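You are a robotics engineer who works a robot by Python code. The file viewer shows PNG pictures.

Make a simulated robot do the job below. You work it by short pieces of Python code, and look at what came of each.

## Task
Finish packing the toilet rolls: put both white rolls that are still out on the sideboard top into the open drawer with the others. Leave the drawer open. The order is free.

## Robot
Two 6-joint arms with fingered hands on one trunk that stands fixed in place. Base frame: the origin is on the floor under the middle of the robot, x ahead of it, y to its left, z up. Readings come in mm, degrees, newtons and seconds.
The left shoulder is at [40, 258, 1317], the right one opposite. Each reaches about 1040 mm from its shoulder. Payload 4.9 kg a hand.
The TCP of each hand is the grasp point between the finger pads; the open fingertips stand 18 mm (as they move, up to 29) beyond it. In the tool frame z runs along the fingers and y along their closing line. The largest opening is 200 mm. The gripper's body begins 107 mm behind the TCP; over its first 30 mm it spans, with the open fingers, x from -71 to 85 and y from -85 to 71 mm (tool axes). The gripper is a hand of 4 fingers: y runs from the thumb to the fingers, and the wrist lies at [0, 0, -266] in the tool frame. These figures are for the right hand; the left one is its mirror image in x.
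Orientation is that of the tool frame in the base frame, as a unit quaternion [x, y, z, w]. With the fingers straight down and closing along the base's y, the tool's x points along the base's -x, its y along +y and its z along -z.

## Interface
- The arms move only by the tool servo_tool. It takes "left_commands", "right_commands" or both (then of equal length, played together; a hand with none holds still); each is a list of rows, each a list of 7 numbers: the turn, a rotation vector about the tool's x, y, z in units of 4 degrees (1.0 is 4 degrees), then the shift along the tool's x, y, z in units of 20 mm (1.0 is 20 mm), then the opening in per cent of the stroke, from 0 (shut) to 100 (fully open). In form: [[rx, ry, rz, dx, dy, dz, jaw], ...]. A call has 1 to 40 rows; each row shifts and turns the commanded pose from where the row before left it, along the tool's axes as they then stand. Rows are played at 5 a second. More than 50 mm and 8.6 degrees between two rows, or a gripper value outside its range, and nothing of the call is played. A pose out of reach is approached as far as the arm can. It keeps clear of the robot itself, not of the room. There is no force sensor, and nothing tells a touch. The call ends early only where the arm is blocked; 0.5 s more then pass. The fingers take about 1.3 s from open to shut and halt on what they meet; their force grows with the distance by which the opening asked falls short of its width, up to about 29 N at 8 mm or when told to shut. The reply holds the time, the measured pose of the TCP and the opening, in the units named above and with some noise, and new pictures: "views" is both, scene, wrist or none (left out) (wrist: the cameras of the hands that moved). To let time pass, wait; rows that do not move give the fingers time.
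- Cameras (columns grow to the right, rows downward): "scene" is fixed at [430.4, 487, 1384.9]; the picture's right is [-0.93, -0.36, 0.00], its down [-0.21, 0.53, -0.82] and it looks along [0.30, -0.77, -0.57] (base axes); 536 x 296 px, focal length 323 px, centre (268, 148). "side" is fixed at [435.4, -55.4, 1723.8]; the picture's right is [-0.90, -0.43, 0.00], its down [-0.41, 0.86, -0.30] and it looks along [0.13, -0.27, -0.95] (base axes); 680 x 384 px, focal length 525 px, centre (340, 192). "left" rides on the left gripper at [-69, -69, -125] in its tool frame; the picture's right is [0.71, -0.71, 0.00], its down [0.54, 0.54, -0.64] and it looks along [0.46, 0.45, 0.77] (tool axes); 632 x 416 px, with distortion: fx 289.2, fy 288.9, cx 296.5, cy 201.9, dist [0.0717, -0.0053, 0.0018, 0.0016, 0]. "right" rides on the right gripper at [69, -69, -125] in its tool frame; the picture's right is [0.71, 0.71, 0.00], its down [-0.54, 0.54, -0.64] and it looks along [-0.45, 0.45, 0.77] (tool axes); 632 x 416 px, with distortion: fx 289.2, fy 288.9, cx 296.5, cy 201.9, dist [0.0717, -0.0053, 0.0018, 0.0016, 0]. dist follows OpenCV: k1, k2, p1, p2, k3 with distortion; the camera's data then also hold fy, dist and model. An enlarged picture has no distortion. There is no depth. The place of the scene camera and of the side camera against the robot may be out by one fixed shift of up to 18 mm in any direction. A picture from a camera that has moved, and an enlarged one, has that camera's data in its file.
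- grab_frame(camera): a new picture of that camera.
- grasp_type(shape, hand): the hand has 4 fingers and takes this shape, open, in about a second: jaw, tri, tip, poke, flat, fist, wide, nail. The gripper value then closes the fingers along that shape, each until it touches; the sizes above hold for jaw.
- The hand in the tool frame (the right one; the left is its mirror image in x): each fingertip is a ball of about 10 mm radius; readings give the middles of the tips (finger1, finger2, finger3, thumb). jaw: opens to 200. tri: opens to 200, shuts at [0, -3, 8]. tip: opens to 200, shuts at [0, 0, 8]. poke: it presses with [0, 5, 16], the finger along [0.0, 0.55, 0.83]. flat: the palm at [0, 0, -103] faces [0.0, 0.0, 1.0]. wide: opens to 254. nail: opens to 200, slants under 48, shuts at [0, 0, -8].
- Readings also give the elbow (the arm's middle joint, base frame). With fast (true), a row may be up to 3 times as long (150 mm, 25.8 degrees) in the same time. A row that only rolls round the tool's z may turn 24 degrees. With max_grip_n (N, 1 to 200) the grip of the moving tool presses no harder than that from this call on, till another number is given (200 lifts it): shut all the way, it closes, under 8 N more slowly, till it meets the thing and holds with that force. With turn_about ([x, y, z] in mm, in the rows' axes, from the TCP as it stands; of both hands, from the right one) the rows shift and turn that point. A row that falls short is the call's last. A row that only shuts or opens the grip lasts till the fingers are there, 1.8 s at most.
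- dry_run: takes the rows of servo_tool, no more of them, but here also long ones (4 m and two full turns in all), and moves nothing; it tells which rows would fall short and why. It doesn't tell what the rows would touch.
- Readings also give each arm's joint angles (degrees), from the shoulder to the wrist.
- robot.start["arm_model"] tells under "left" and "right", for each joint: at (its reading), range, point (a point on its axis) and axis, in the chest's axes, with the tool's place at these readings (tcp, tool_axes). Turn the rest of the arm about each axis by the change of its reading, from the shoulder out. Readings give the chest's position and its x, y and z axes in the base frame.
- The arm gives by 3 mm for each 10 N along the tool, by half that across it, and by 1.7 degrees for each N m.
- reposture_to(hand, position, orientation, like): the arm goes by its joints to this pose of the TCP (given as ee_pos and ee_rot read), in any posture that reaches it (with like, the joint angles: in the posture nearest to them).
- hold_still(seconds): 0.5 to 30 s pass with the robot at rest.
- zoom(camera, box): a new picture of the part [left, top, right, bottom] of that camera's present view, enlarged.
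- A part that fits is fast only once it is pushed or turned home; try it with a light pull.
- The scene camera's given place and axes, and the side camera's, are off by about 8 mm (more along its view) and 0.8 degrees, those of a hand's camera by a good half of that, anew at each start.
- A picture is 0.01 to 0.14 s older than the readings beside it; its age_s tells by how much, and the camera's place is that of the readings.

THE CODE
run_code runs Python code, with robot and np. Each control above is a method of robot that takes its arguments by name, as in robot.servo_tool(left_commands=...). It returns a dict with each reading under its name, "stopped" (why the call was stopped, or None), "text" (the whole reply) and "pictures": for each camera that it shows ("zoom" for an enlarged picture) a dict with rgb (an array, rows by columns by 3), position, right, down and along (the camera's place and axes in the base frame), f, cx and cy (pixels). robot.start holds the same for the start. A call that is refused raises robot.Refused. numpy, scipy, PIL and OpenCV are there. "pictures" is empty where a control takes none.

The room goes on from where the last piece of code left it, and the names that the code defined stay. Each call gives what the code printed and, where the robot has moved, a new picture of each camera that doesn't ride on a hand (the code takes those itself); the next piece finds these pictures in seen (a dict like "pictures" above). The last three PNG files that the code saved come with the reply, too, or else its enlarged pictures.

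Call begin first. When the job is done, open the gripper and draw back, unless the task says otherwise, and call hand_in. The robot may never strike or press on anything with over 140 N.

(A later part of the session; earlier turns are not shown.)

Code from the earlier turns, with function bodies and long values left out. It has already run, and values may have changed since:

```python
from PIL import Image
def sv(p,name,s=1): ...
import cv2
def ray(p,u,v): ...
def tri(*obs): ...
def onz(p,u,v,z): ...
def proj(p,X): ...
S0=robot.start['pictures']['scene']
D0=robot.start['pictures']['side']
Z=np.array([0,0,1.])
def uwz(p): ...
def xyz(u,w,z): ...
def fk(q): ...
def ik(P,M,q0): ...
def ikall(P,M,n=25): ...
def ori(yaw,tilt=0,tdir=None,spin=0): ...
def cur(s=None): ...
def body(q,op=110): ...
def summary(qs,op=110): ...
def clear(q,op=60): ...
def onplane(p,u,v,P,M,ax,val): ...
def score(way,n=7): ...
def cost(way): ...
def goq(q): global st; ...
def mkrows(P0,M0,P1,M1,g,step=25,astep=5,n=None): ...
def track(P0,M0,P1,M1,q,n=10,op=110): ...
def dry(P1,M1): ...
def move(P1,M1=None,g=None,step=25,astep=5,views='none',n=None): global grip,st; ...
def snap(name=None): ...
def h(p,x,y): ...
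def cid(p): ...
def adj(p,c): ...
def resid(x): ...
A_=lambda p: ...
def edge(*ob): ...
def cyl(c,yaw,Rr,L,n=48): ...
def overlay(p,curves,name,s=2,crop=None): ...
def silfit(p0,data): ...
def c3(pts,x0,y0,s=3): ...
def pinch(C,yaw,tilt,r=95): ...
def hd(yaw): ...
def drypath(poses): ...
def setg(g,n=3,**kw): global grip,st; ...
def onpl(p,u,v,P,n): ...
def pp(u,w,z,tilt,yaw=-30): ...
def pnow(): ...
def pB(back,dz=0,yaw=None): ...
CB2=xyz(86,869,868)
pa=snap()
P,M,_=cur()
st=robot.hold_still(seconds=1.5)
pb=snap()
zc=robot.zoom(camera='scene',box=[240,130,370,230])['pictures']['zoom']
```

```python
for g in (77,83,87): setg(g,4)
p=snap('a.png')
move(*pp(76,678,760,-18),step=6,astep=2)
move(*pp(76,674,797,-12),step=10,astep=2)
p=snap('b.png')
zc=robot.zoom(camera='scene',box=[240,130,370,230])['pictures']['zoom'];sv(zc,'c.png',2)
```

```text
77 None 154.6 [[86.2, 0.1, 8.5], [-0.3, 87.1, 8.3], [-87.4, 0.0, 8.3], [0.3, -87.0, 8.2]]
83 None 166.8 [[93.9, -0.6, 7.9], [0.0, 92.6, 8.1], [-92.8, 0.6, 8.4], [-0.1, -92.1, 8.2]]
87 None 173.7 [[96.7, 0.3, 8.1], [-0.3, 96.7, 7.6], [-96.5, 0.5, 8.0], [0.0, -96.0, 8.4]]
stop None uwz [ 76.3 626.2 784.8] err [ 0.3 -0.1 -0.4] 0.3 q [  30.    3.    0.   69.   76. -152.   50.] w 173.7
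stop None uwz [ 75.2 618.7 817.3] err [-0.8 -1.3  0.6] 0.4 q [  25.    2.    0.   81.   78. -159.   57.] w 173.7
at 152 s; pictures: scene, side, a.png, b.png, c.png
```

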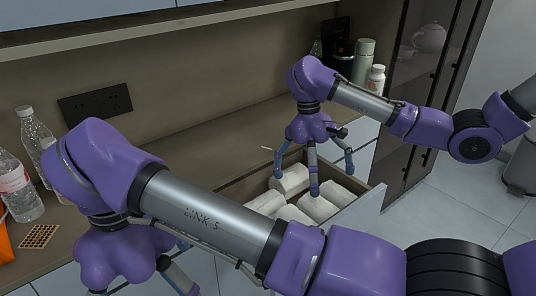

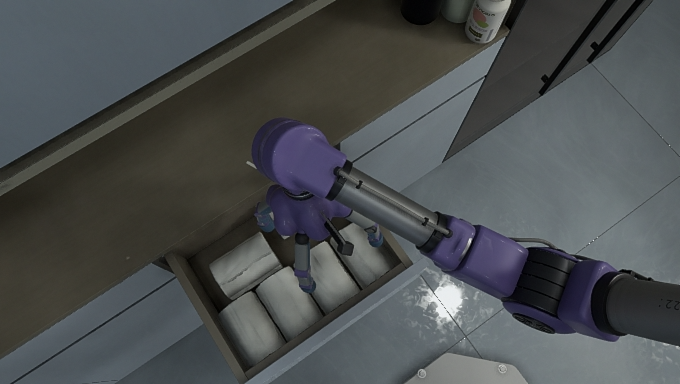

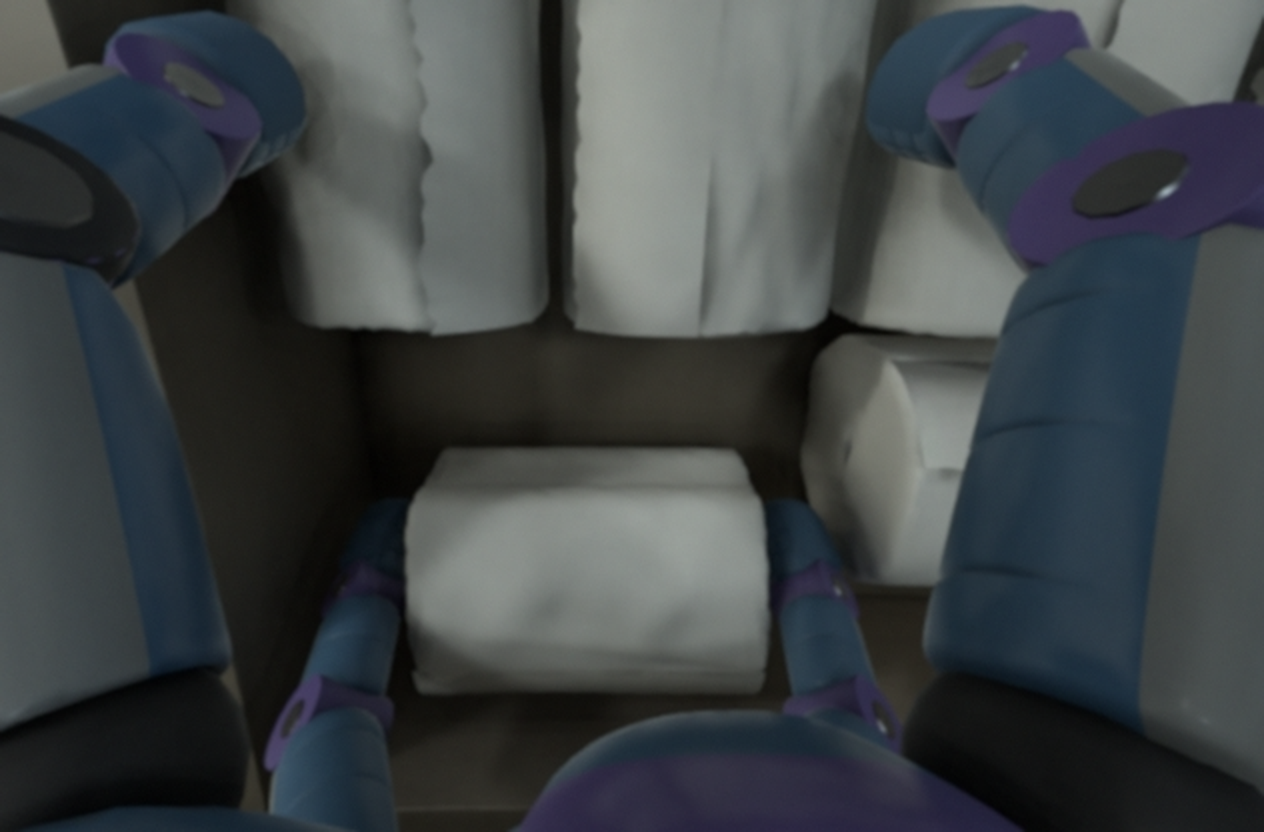

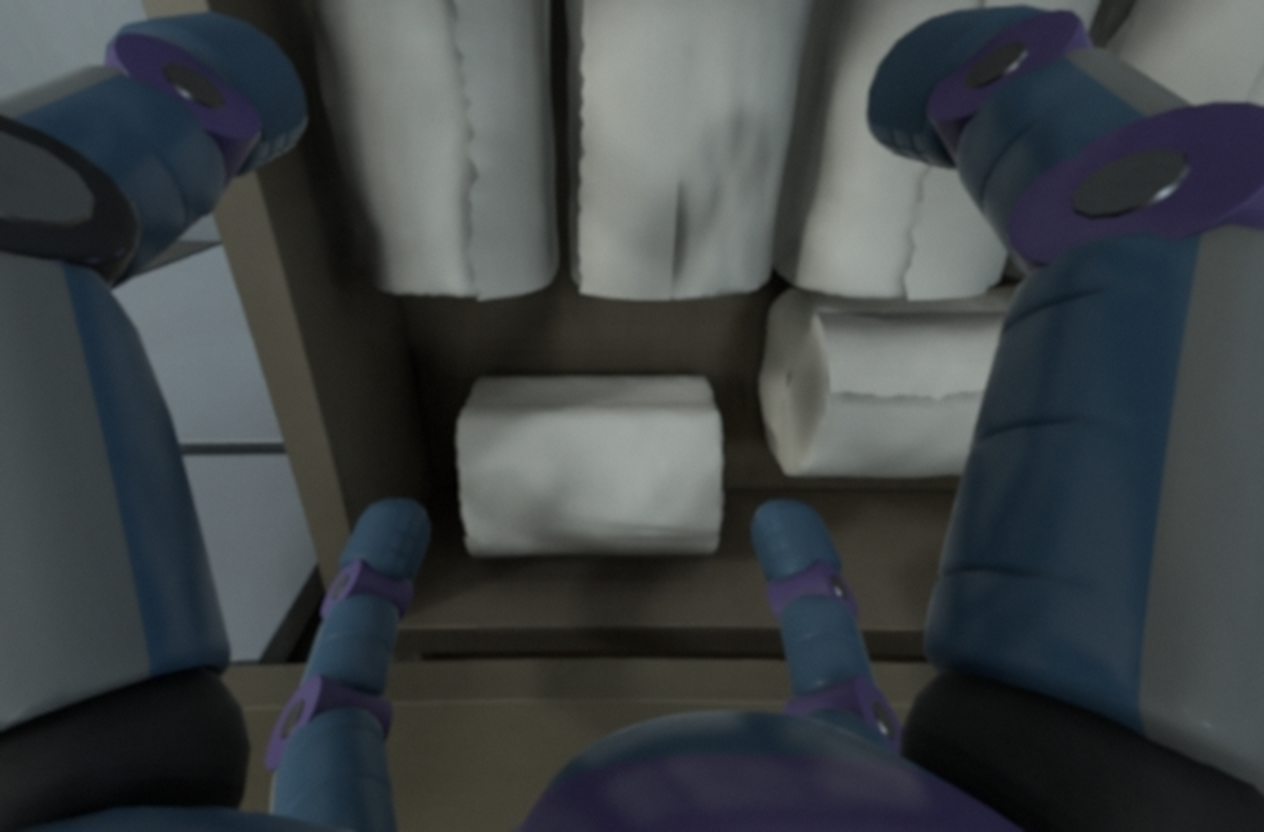

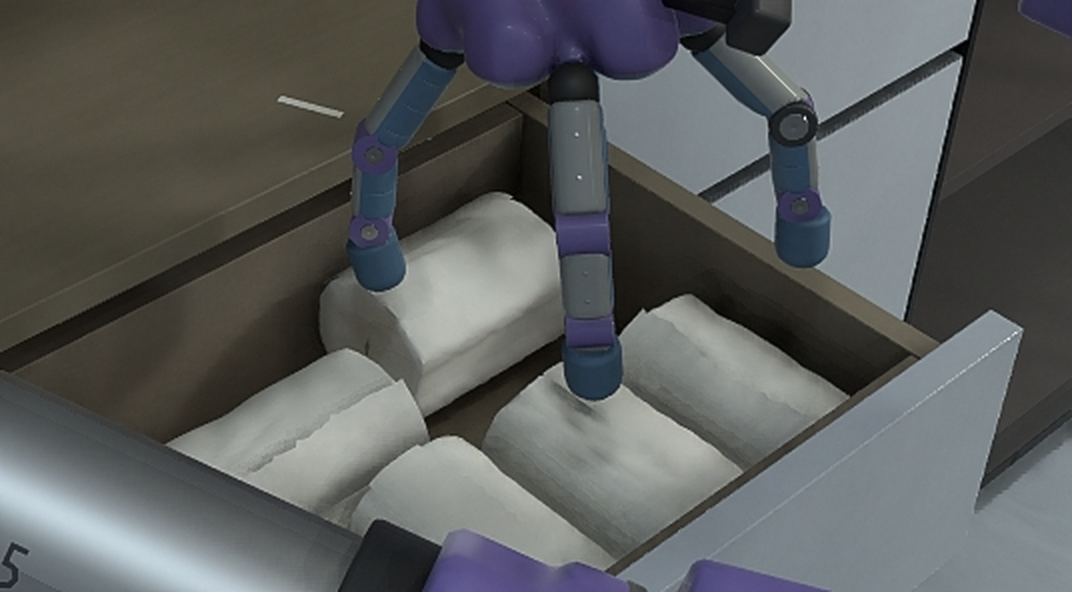

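```python
back=[pp(70,670,850,2),(xyz(20,610,900),ori(-30,14)),(xyz(-170,570,900),ori(-20,14))]
drypath(back)
for k,(P1,M1) in enumerate(back):
    if move(P1,M1,g=100 if k==2 else None,step=18,astep=3): break
za=robot.zoom(camera='side',box=[150,130,440,384])['pictures']['zoom']
st=robot.hold_still(seconds=4)
zb=robot.zoom(camera='side',box=[150,130,440,384])['pictures']['zoom'];sv(zb,'a.png',2)
d=np.abs(cv2.GaussianBlur(za['rgb'].astype(float),(7,7),0)-cv2.GaussianBlur(zb['rgb'].astype(float),(7,7),0)).max(2)
print('change over 4 s',d.max().round(1))
fs=robot.grab_frame(camera='scene')['pictures']['scene'];fd=robot.grab_frame(camera='side')['pictures']['side']
Image.fromarray(np.vstack([S0['rgb'],fs['rgb']])).resize((1072,1184),Image.LANCZOS).save('b.png')
Image.fromarray(np.vstack([D0['rgb'],fd['rgb']])).save('c.png')
```

```text
[  18.   -3.    0.   98.   61. -153.   49.] 0.0 wrist [  70.   603.6 1121.5] elbow [-114.1  282.3  972.5]
[  10.   -1.    0.  115.   52. -148.   42.] 0.0 wrist [  20.   545.8 1157.8] elbow [-150.7  247.2  955.1]
[-27.  90.   0. 130.  80. -77.  46.] 12.0 wrist [-166.6  511.7 1155. ] elbow [-512.1  375.7 1301.8]
9 right hand would fall short: row 9 (row 9: the arm can't take that pose from this posture; short by 15.0 mm and 1.0 degrees; no clear posture reaches the last pose from here; it does with the tool turned by [-6.0, 13.0, -3.0] degrees about the base axes)
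stop None uwz [ 71.6 613.5 856.2] err [1.6 0.7 0.2] 0.3 q [  18.   -3.    0.   98.   61. -154.   49.] w 173.7
stop None uwz [ 19.4 610.2 899.6] err [-0.6  0.2 -0.4] 0.5 q [  10.   -0.    0.  115.   53. -148.   41.] w 173.7
stop None uwz [-153.2  572.6  899.1] err [16.8  2.6 -0.9] 1.1 q [-25.  85.   0. 130.  80. -81.  45.] w 199.6
change over 4 s 15.6
at 162 s; pictures: scene, side, a.png, b.png, c.png
```

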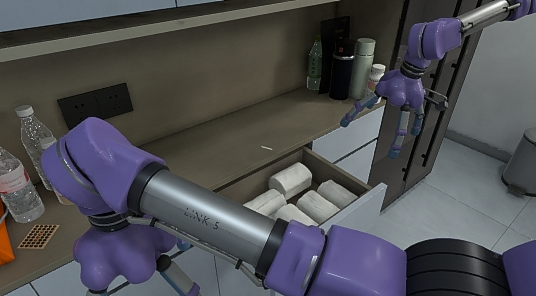

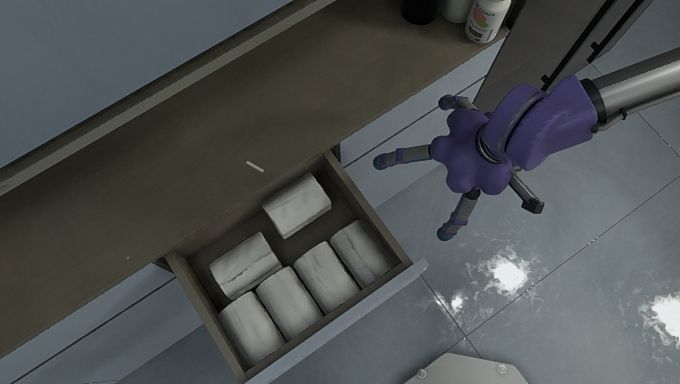

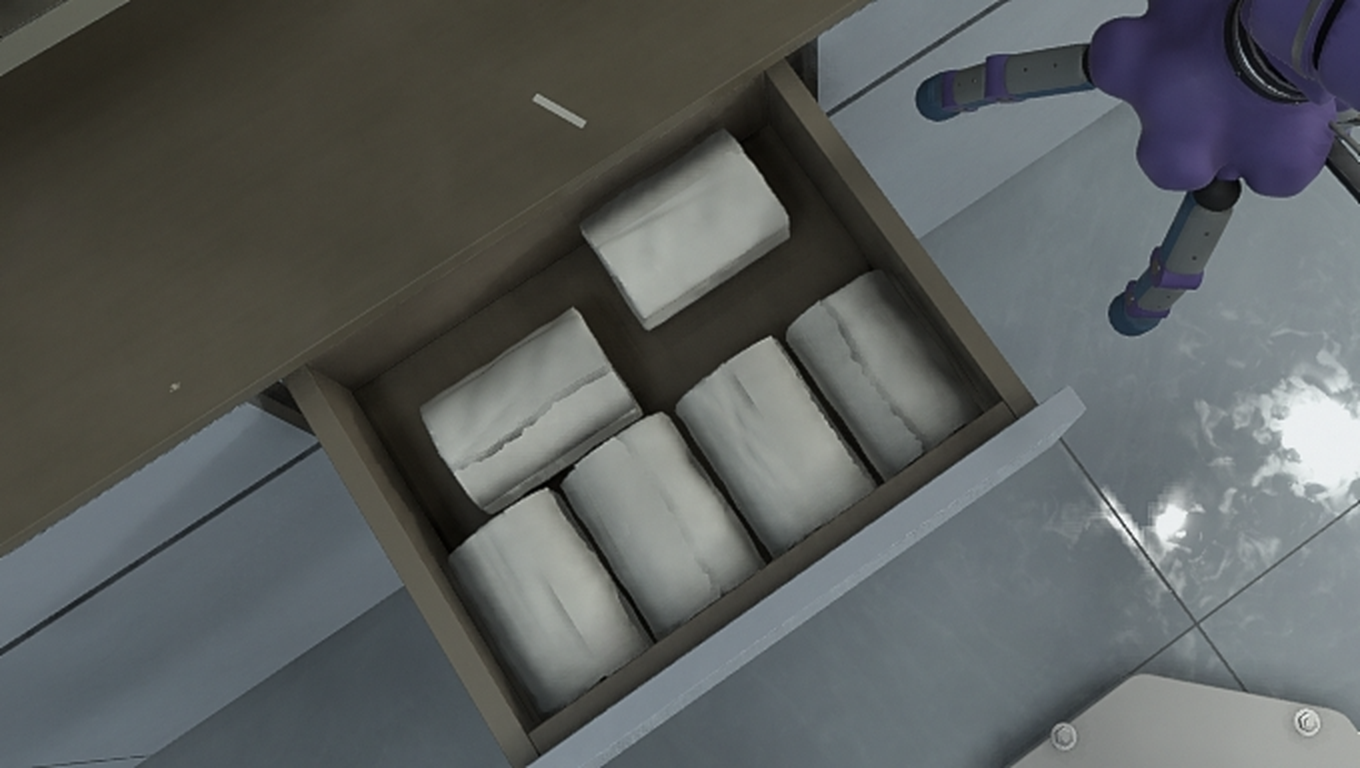

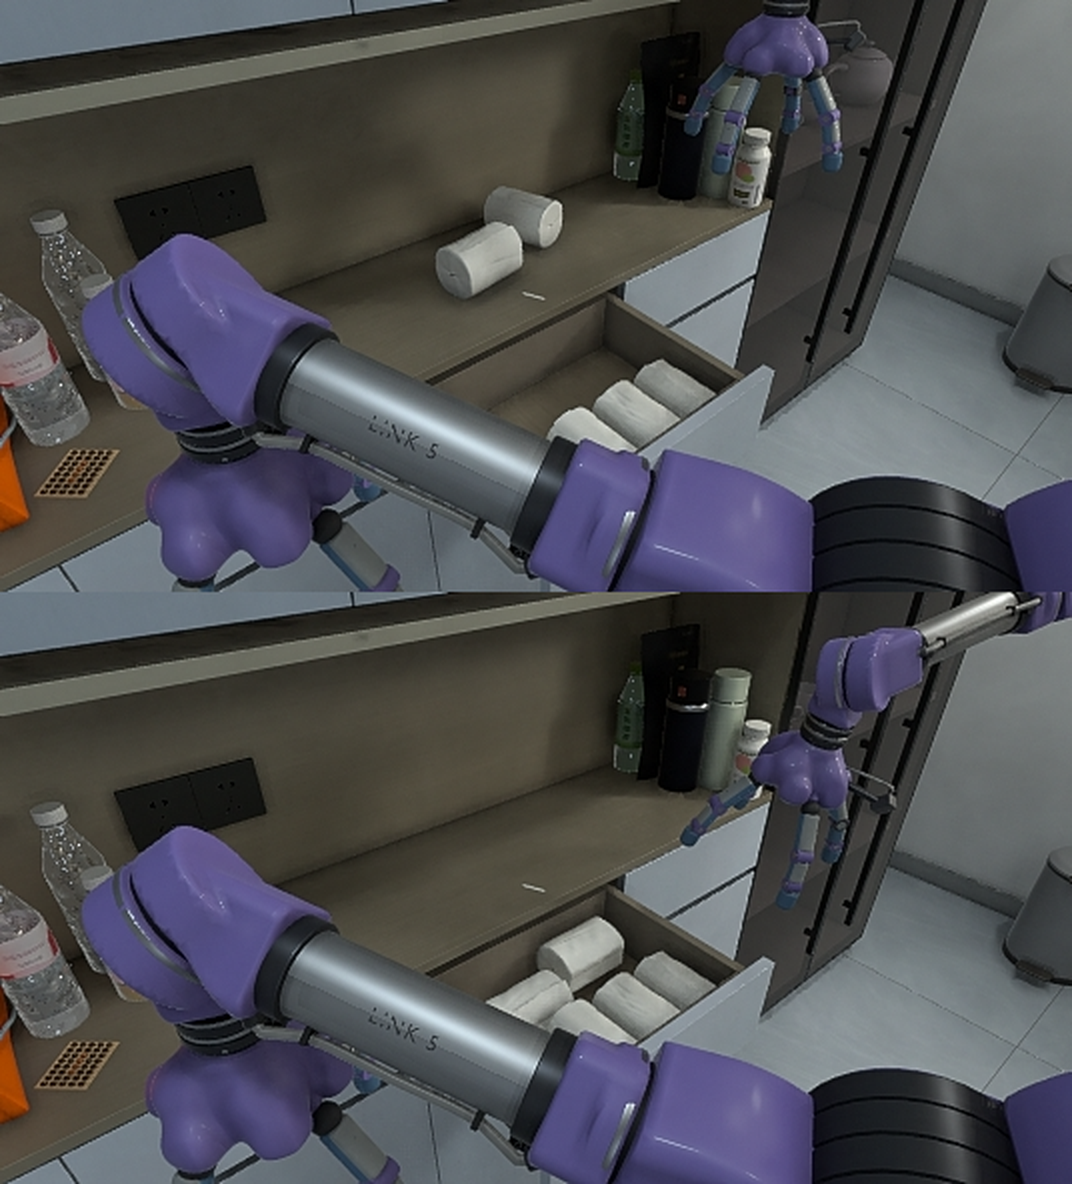

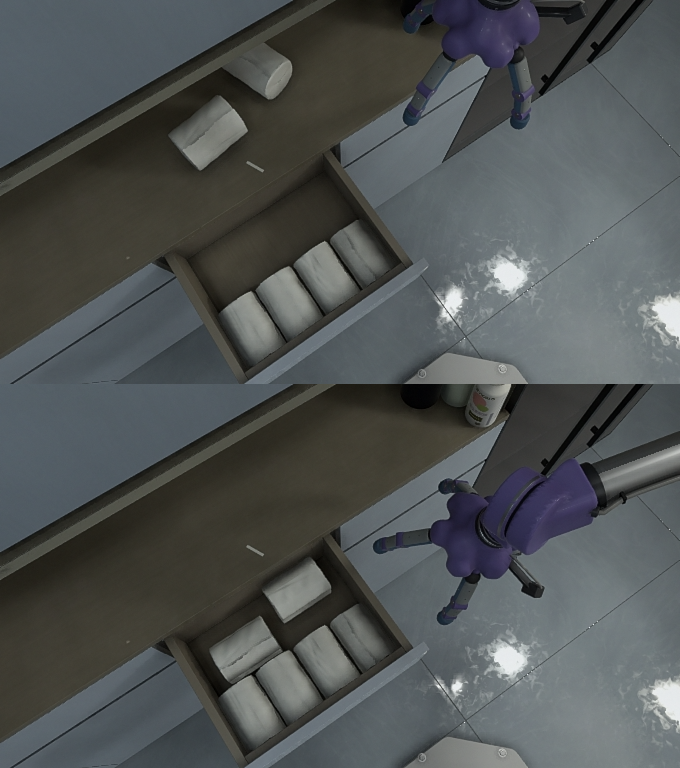

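```python
print('max change at',np.unravel_index(d.argmax(),d.shape),'in drawer',d[55:370,200:450].max().round(1))
st=robot.hold_still(seconds=4)
zc=robot.zoom(camera='side',box=[150,130,440,384])['pictures']['zoom']
d2=np.abs(cv2.GaussianBlur(zc['rgb'].astype(float),(7,7),0)-cv2.GaussianBlur(zb['rgb'].astype(float),(7,7),0)).max(2)
print('next 4 s, in drawer',d2[55:370,200:450].max().round(1),'bare top',d2[60:150,20:150].max().round(1),st['right_grip_width'],st['left_grip_width'])
sv(zc,'a.png')
```

```text
max change at (np.int64(39), np.int64(630)) in drawer 5.0
next 4 s, in drawer 1.5 bare top 1.3 199.6 199.9
at 166 s; pictures: scene, side, a.png
```

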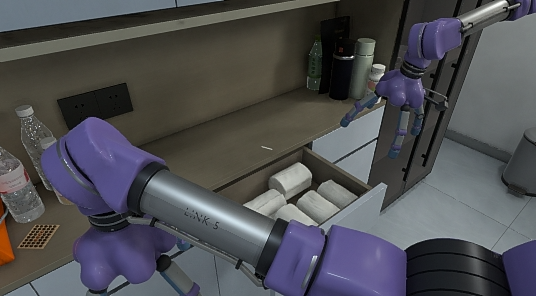

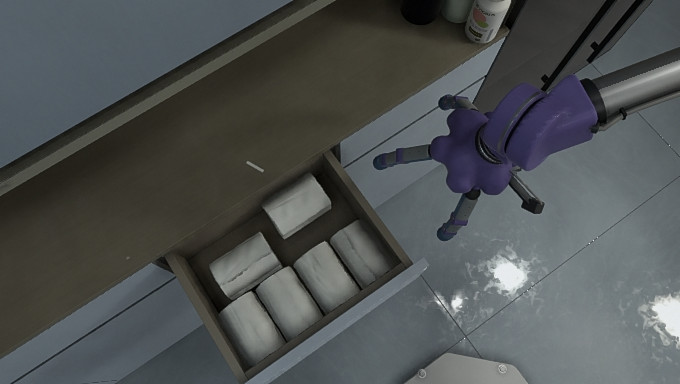

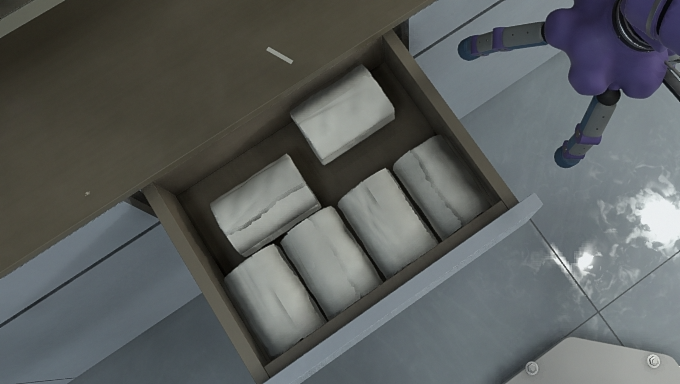

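Request:
hand_in()

```text
Handed in.
```

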